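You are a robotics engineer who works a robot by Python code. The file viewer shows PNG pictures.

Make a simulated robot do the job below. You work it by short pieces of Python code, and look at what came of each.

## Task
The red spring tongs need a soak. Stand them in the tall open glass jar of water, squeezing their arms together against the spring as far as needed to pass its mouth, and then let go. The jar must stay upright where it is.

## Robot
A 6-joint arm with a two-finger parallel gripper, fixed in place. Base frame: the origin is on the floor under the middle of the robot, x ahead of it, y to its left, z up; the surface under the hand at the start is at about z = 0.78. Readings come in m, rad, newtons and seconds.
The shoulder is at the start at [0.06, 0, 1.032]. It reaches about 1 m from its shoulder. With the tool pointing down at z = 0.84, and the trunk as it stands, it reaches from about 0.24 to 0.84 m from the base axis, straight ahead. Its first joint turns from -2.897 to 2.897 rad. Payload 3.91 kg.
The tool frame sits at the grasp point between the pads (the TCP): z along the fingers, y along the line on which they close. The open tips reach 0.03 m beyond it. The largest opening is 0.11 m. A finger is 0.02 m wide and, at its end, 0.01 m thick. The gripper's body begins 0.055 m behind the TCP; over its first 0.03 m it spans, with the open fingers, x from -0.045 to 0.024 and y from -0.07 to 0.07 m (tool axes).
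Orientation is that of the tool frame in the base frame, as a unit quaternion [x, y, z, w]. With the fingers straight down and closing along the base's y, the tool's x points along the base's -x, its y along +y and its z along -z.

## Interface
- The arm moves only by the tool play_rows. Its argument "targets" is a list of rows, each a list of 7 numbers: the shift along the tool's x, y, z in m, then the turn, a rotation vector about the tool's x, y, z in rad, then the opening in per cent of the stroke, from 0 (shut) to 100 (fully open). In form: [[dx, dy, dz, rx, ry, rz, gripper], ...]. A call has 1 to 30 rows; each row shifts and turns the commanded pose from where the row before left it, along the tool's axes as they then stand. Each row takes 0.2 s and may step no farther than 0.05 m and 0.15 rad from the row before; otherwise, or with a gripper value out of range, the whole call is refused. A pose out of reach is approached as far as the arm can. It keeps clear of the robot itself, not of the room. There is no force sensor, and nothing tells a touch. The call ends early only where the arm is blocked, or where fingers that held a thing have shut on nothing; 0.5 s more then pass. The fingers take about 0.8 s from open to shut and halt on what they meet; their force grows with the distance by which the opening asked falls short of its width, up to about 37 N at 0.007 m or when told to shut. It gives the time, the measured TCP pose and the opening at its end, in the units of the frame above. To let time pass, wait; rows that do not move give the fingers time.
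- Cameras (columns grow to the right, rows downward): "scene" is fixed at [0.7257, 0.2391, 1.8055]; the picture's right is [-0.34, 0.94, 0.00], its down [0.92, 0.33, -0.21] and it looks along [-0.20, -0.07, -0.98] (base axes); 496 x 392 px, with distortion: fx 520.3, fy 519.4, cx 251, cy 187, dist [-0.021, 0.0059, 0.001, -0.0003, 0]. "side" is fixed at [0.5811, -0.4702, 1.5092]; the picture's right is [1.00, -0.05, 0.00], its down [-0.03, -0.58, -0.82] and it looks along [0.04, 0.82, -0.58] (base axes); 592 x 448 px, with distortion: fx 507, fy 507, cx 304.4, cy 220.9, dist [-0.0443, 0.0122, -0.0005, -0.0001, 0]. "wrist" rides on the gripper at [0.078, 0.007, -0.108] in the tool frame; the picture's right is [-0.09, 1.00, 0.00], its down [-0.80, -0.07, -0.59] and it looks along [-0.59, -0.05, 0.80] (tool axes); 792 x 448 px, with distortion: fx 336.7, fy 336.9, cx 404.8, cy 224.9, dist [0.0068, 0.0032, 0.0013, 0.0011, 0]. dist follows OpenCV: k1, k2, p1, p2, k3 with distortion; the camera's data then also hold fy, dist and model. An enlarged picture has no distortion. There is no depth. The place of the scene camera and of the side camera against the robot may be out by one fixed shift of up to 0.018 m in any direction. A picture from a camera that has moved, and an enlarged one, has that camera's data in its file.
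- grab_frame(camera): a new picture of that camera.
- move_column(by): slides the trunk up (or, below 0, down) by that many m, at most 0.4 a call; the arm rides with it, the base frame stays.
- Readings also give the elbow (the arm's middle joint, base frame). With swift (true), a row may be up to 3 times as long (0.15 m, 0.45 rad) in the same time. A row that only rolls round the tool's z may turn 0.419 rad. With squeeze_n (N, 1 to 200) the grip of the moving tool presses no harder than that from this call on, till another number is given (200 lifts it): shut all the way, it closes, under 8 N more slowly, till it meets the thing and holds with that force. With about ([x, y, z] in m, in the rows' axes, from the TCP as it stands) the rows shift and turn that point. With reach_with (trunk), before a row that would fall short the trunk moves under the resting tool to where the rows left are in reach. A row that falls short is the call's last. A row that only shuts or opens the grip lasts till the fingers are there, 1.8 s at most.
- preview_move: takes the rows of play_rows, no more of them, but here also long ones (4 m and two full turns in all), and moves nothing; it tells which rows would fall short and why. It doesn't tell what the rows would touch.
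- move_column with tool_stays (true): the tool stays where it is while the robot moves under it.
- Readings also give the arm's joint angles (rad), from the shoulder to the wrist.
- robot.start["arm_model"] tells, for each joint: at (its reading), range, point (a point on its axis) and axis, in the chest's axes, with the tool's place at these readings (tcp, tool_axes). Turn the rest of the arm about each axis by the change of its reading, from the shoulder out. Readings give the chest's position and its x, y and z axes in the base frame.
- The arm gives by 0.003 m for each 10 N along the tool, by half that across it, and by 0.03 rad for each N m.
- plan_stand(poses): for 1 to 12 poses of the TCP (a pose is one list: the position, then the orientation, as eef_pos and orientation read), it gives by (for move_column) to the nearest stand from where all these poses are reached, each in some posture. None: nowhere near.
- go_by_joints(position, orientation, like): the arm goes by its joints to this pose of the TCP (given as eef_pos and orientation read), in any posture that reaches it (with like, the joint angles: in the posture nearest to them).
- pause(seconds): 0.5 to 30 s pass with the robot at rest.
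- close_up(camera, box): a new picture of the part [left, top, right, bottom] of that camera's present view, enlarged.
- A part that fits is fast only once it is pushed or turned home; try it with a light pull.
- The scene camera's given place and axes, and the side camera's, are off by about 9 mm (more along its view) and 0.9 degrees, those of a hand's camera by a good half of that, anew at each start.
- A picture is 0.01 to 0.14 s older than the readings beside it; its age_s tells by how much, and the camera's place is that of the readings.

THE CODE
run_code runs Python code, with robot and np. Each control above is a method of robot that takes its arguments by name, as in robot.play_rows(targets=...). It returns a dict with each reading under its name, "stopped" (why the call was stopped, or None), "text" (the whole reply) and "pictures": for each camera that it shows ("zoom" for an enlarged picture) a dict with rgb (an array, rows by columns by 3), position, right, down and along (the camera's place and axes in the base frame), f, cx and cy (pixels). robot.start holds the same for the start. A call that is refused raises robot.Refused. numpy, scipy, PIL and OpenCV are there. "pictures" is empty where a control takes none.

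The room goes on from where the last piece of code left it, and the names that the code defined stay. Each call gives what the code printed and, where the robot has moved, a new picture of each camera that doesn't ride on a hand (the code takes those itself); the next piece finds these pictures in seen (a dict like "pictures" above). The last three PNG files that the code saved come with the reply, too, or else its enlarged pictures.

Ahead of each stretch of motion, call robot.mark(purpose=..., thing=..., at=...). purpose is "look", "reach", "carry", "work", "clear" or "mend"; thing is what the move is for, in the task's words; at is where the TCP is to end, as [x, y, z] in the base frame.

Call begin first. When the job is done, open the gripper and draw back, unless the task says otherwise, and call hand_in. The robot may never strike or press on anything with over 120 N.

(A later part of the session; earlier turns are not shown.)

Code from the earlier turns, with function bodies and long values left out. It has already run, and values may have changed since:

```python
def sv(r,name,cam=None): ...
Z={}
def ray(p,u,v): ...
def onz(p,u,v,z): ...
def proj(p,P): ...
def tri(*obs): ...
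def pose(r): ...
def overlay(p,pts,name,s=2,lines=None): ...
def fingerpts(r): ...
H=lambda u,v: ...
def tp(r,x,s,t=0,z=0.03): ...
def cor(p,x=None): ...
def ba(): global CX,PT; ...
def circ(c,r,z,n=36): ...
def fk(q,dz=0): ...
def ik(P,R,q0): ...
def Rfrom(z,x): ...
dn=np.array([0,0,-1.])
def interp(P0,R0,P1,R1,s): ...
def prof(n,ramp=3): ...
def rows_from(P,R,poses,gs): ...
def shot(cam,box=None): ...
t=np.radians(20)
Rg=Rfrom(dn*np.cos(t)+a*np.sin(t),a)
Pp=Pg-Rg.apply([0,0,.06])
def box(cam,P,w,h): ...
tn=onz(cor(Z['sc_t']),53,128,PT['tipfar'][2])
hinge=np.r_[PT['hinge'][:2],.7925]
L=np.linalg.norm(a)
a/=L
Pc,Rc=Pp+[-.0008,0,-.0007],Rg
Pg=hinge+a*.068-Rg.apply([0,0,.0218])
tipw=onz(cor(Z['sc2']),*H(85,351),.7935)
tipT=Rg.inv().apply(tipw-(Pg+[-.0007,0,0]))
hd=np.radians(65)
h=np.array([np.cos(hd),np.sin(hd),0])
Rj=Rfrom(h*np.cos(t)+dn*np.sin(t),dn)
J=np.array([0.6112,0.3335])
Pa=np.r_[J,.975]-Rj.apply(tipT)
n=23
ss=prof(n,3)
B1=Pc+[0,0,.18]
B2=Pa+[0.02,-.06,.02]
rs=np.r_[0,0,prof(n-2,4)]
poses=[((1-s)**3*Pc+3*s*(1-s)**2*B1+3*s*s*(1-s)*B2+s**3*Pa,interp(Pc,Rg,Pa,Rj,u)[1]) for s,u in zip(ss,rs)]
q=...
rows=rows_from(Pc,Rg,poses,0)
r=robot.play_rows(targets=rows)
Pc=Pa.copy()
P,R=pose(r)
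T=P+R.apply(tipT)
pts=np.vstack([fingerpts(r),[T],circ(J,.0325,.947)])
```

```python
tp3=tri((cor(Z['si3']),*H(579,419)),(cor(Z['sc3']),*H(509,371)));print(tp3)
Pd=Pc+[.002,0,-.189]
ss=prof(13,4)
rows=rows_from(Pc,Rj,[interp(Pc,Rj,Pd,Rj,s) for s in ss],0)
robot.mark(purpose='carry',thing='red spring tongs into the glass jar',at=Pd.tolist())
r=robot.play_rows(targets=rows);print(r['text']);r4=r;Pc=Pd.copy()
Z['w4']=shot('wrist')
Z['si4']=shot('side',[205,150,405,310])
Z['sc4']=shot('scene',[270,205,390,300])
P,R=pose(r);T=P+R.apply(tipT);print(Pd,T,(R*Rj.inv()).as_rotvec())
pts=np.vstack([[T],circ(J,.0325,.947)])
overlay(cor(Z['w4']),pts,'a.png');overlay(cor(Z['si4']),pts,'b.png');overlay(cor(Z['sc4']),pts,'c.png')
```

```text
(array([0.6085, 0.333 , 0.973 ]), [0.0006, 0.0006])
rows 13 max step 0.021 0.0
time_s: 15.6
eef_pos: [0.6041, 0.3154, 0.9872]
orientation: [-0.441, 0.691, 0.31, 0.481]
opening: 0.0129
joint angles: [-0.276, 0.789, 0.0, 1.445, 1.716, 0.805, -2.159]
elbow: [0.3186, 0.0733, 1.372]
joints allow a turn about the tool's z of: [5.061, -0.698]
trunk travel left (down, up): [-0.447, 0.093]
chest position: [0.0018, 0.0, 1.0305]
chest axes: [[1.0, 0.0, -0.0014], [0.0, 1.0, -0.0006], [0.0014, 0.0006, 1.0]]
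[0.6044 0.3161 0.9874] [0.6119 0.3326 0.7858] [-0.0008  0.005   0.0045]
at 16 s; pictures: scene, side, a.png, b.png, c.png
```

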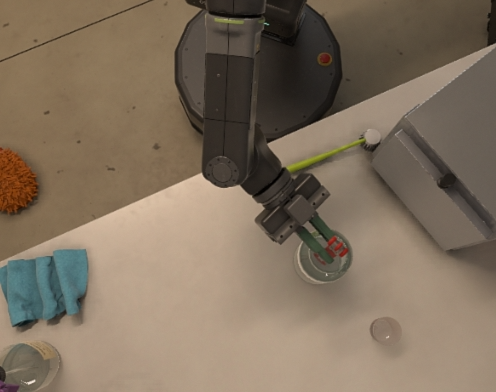

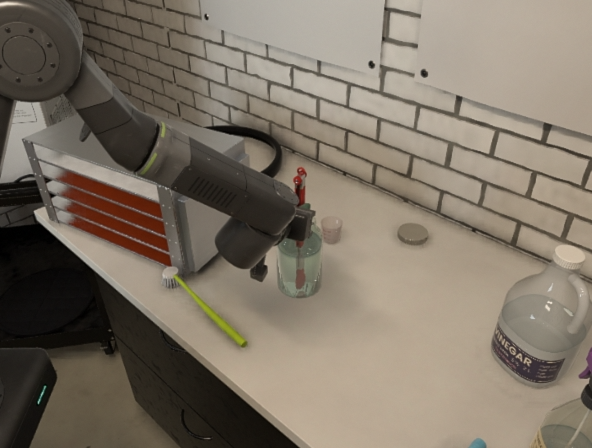

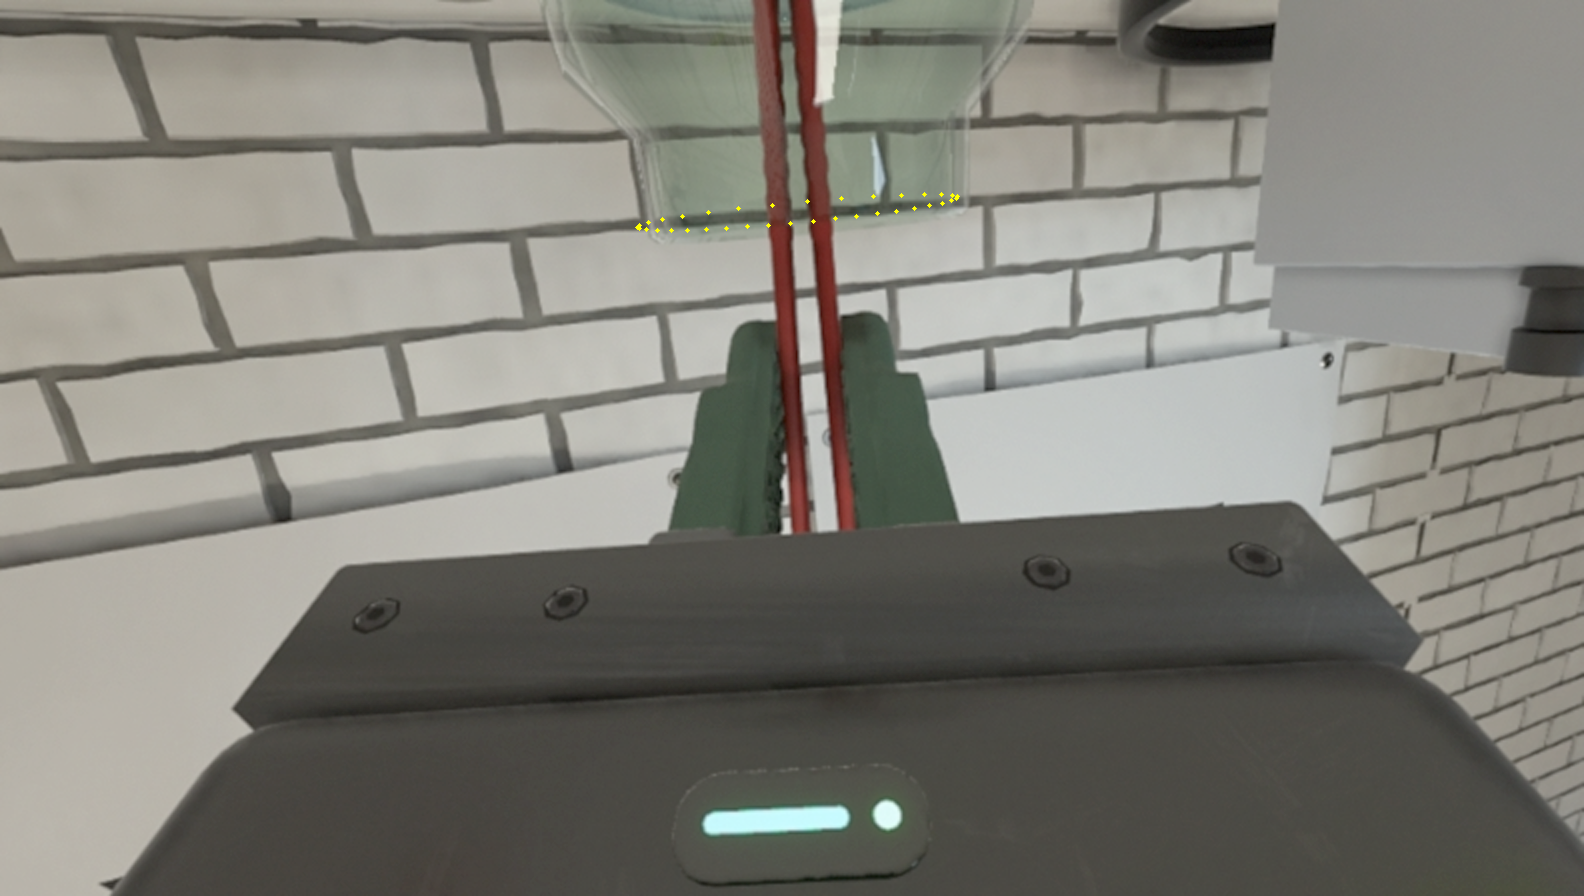

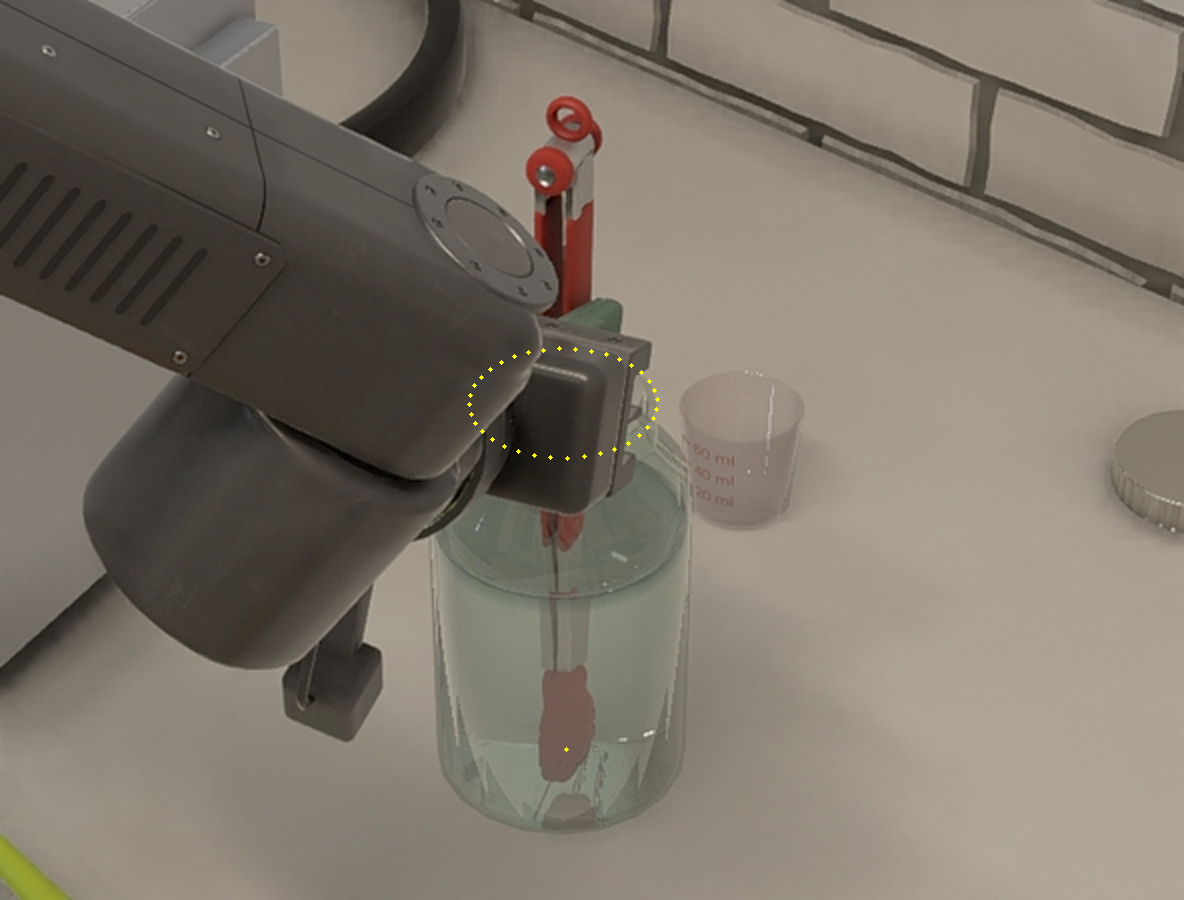

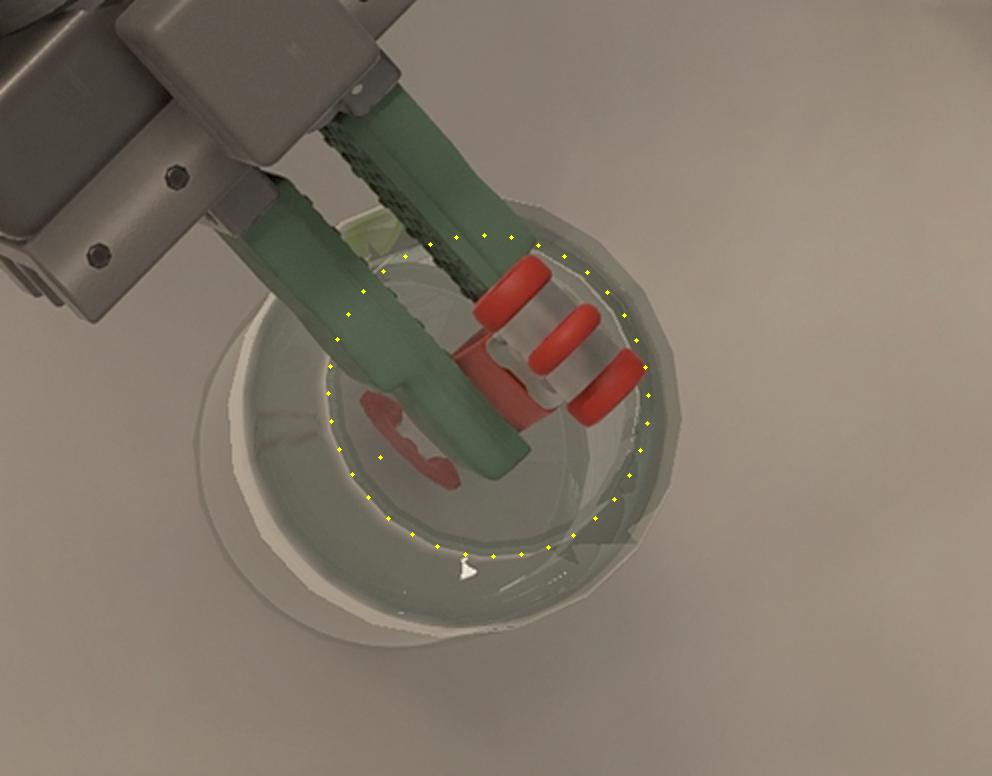

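```python
Pe=Pc+[0,0,-.002]
Pf=Pe-h*.12+[0,0,.09]
gs=[0,12,15,18,21,24,27,32,60]
rows=rows_from(Pc,Rj,[(Pe,Rj)],0)+[[0,0,0,0,0,0,g] for g in gs[1:]]
robot.mark(purpose='clear',thing='red spring tongs',at=Pf.tolist())
r=robot.play_rows(targets=rows);print(r['text']);r5=r;Pc=Pe.copy()
Z['w5']=shot('wrist')
Z['si5']=shot('side',[205,150,405,310])
Z['sc5']=shot('scene',[270,205,390,300])
pts=circ(J,.0325,.947)
overlay(cor(Z['w5']),pts,'a.png');overlay(cor(Z['si5']),pts,'b.png');overlay(cor(Z['sc5']),pts,'c.png')
```

```text
rows 1 max step 0.002 0.0
time_s: 18.3
eef_pos: [0.6044, 0.3159, 0.9863]
orientation: [-0.442, 0.691, 0.308, 0.482]
opening: 0.0658
joint angles: [-0.276, 0.791, 0.0, 1.445, 1.719, 0.805, -2.168]
elbow: [0.322, 0.076, 1.3733]
joints allow a turn about the tool's z of: [5.061, -0.698]
trunk travel left (down, up): [-0.447, 0.093]
chest position: [0.0018, -0.0001, 1.0305]
chest axes: [[1.0, 0.0, -0.0014], [0.0, 1.0, -0.0006], [0.0014, 0.0006, 1.0]]
at 18 s; pictures: scene, side, a.png, b.png, c.png
```

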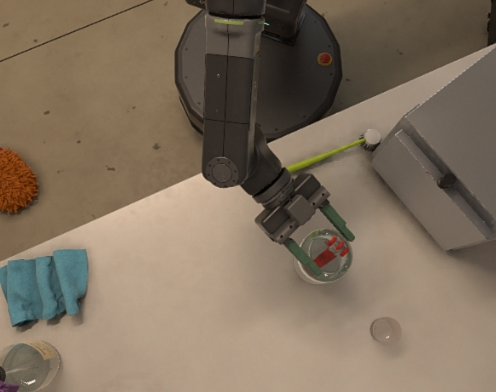

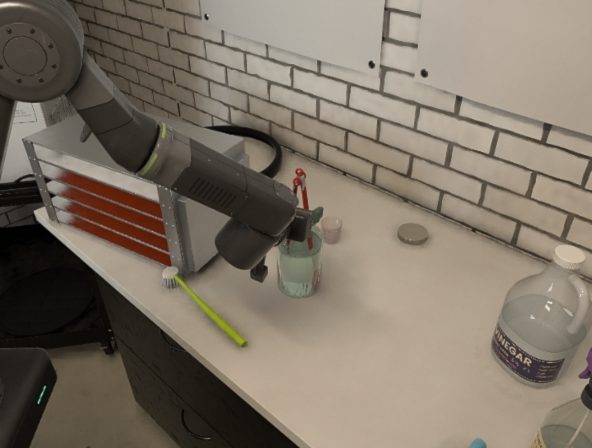

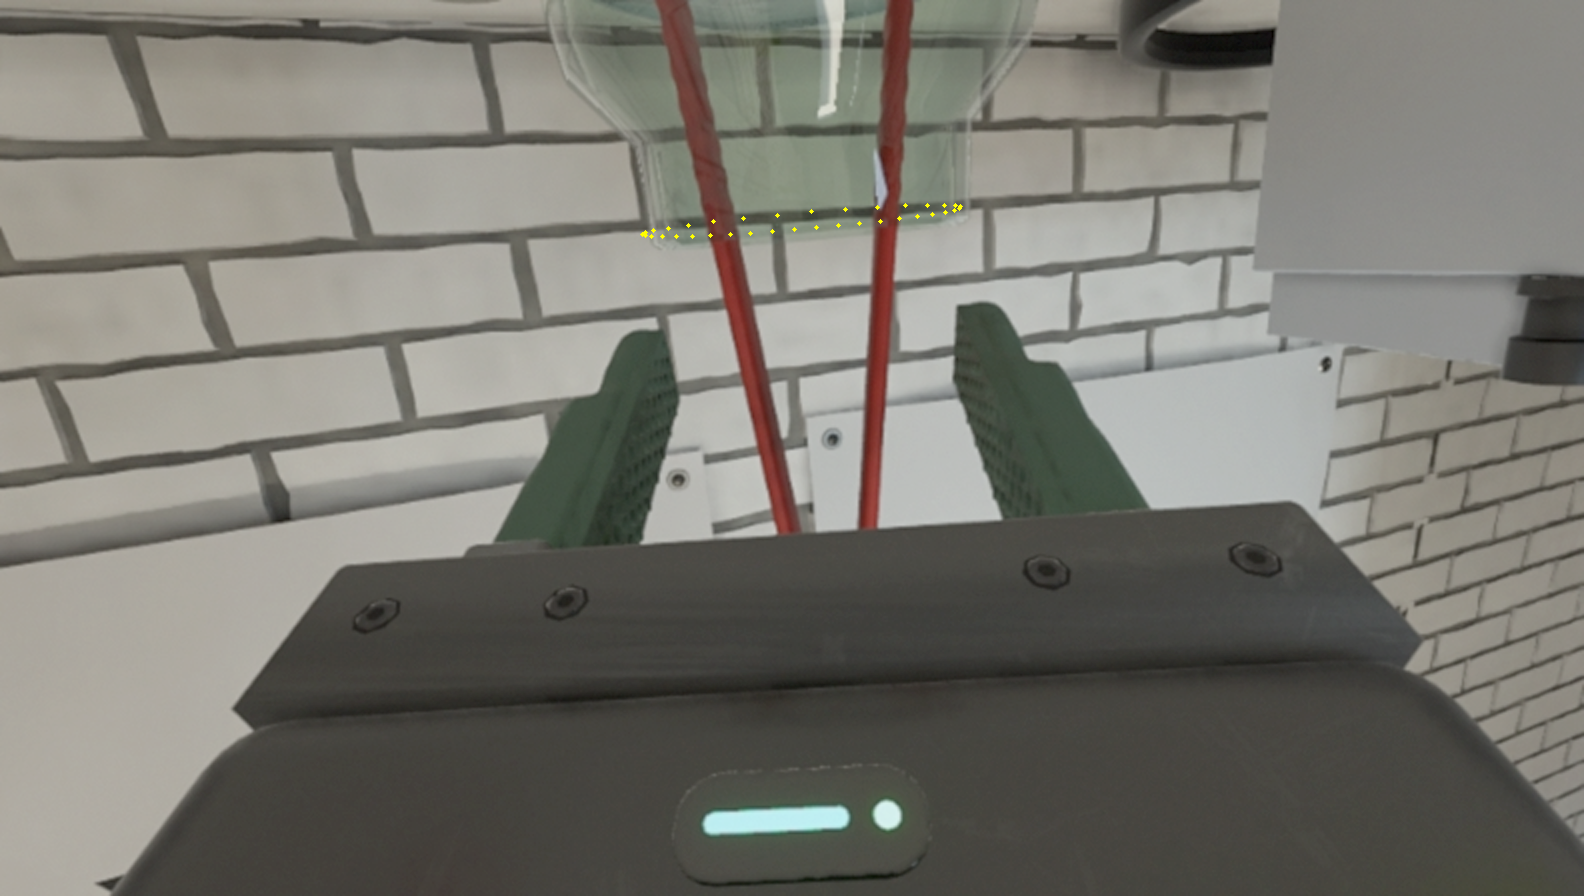

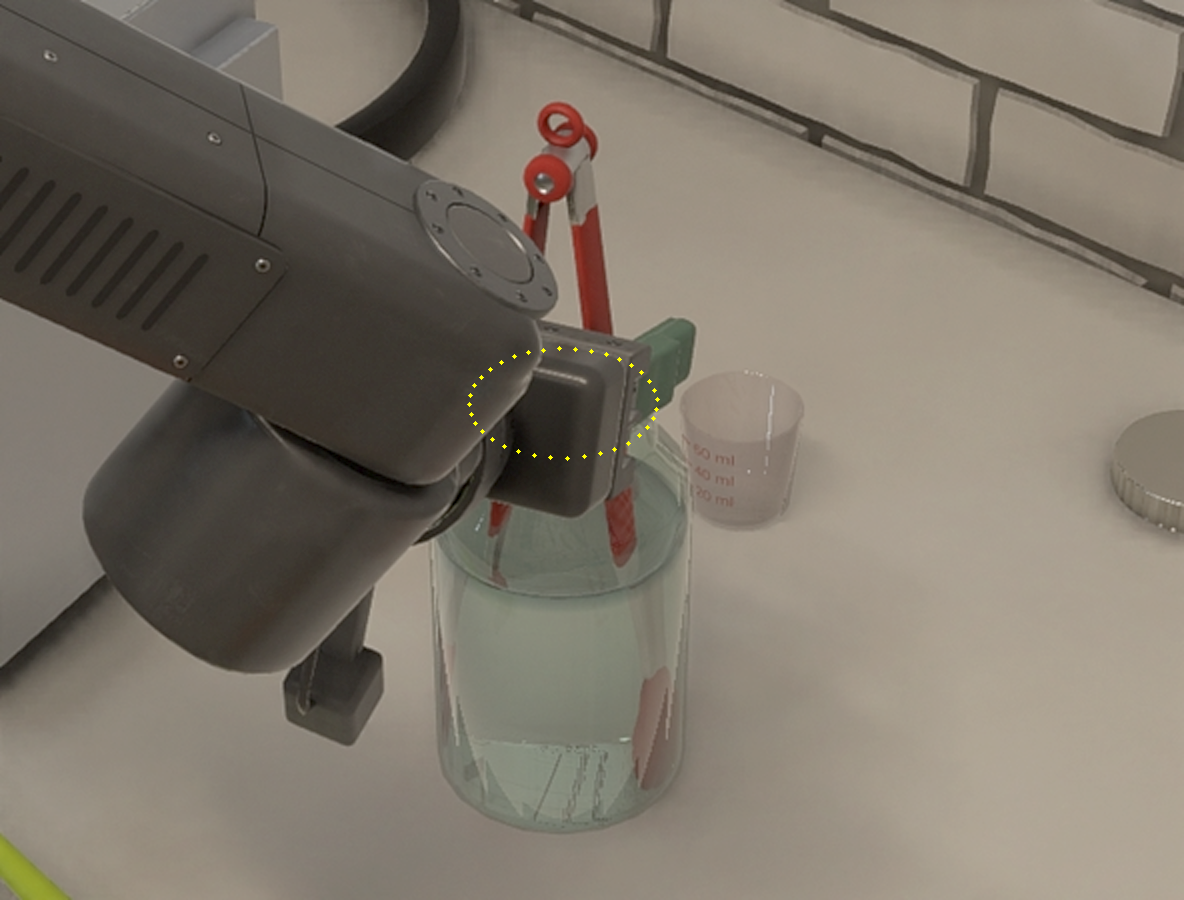

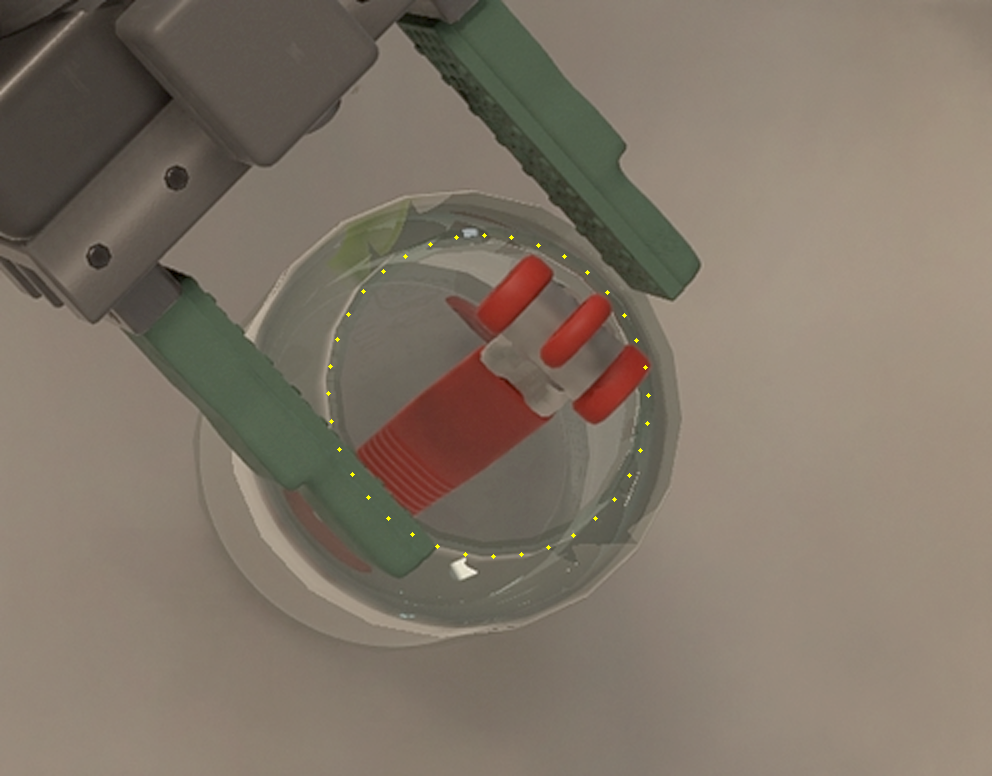

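```python
ss=prof(7,2)
rows=rows_from(Pc,Rj,[interp(Pc,Rj,Pf,Rj,s) for s in ss],60+40*np.minimum(ss,1))
robot.mark(purpose='clear',thing='red spring tongs',at=Pf.tolist())
r=robot.play_rows(targets=rows);print(r['text'])
Z['w6']=shot('wrist')
Z['si6']=shot('side',[205,150,405,310])
Z['sc6']=shot('scene',[270,205,390,300])
overlay(cor(Z['w6']),None,'a.png',1);overlay(cor(Z['si6']),pts,'b.png');overlay(cor(Z['sc6']),pts,'c.png')
```

```text
rows 7 max step 0.03 0.0
time_s: 20.6
eef_pos: [0.5555, 0.2074, 1.0748]
orientation: [-0.439, 0.692, 0.309, 0.483]
opening: 0.1099
joint angles: [-0.087, 0.511, 0.0, 1.607, 1.511, 0.955, -2.002]
elbow: [0.2256, 0.0136, 1.4317]
joints allow a turn about the tool's z of: [4.887, -0.873]
trunk travel left (down, up): [-0.447, 0.093]
chest position: [0.0014, -0.0005, 1.0305]
chest axes: [[1.0, 0.0, -0.001], [0.0, 1.0, -0.0002], [0.001, 0.0002, 1.0]]
at 21 s; pictures: scene, side, a.png, b.png, c.png
```

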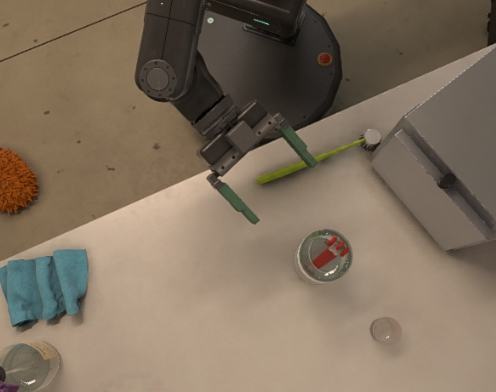

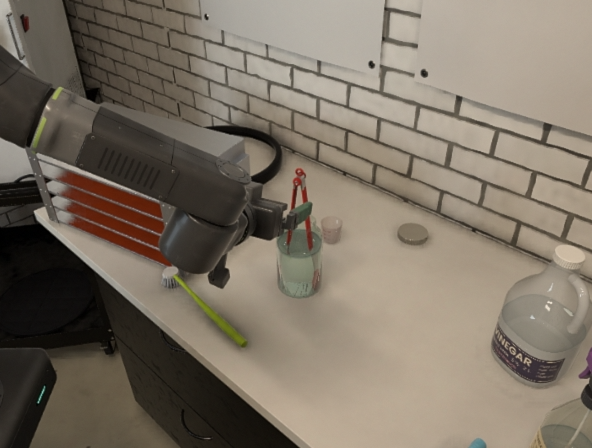

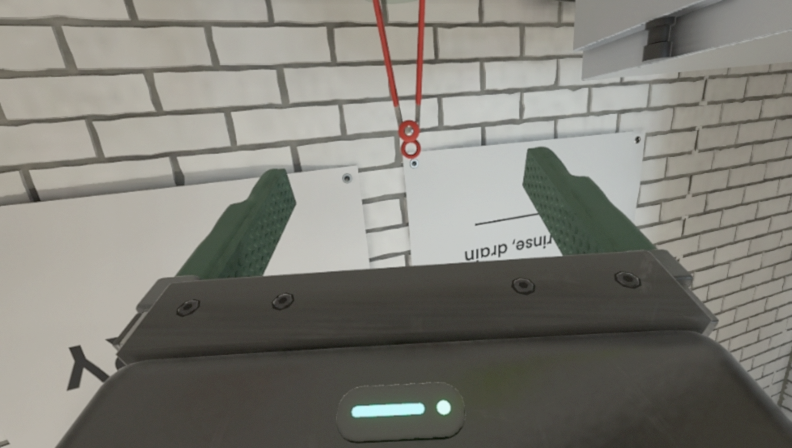

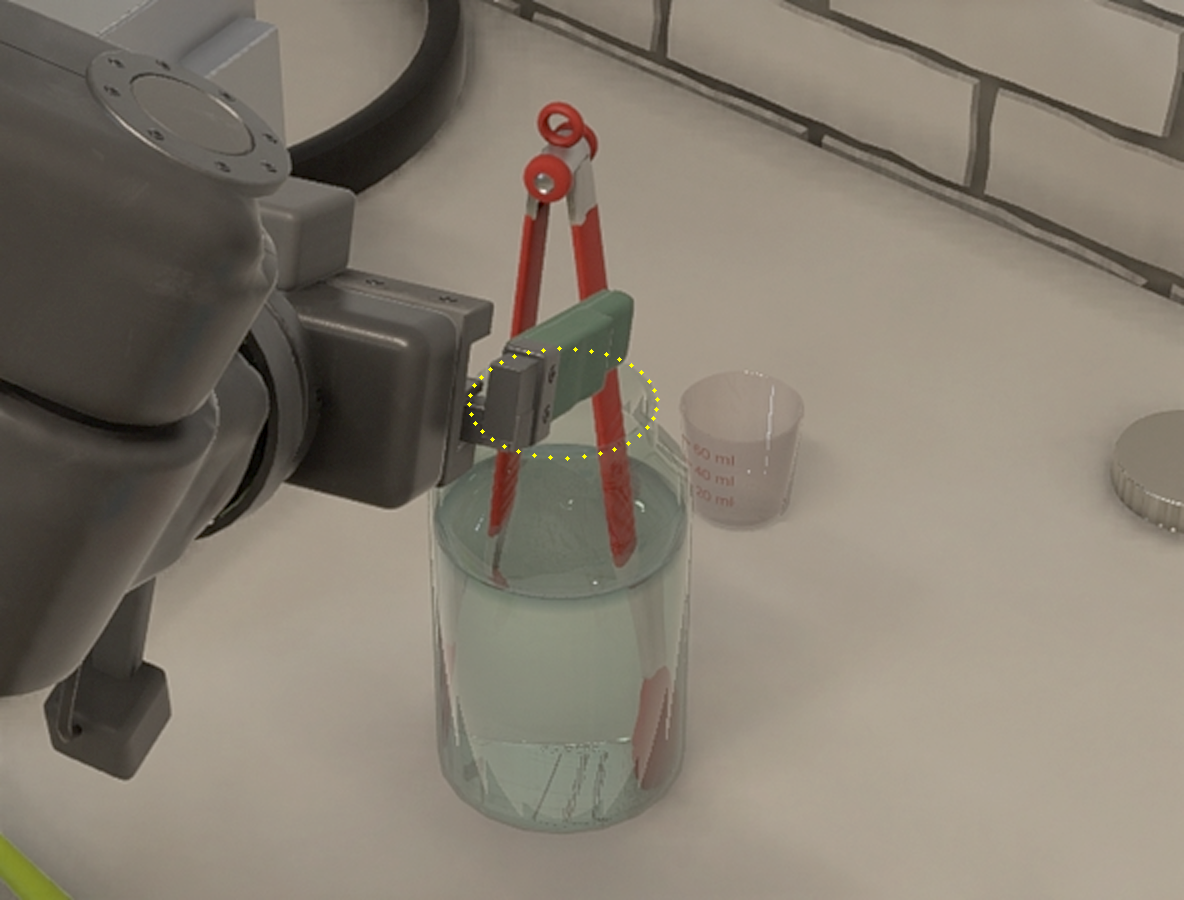

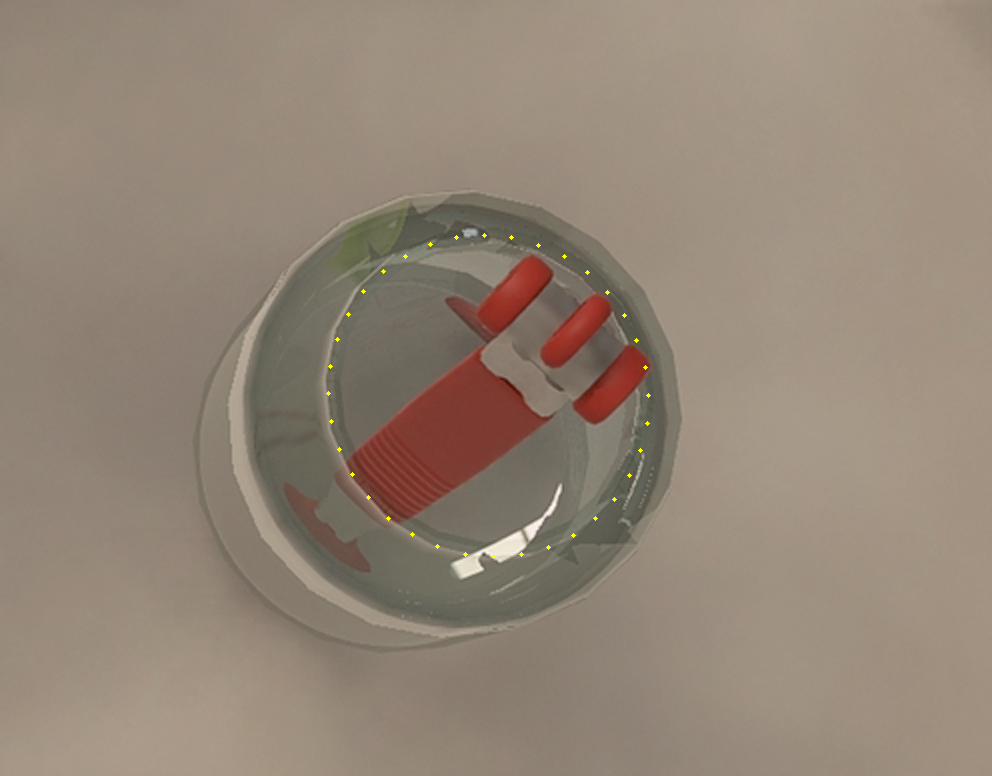

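Request:
hand_in()

```text
Handed in.
```

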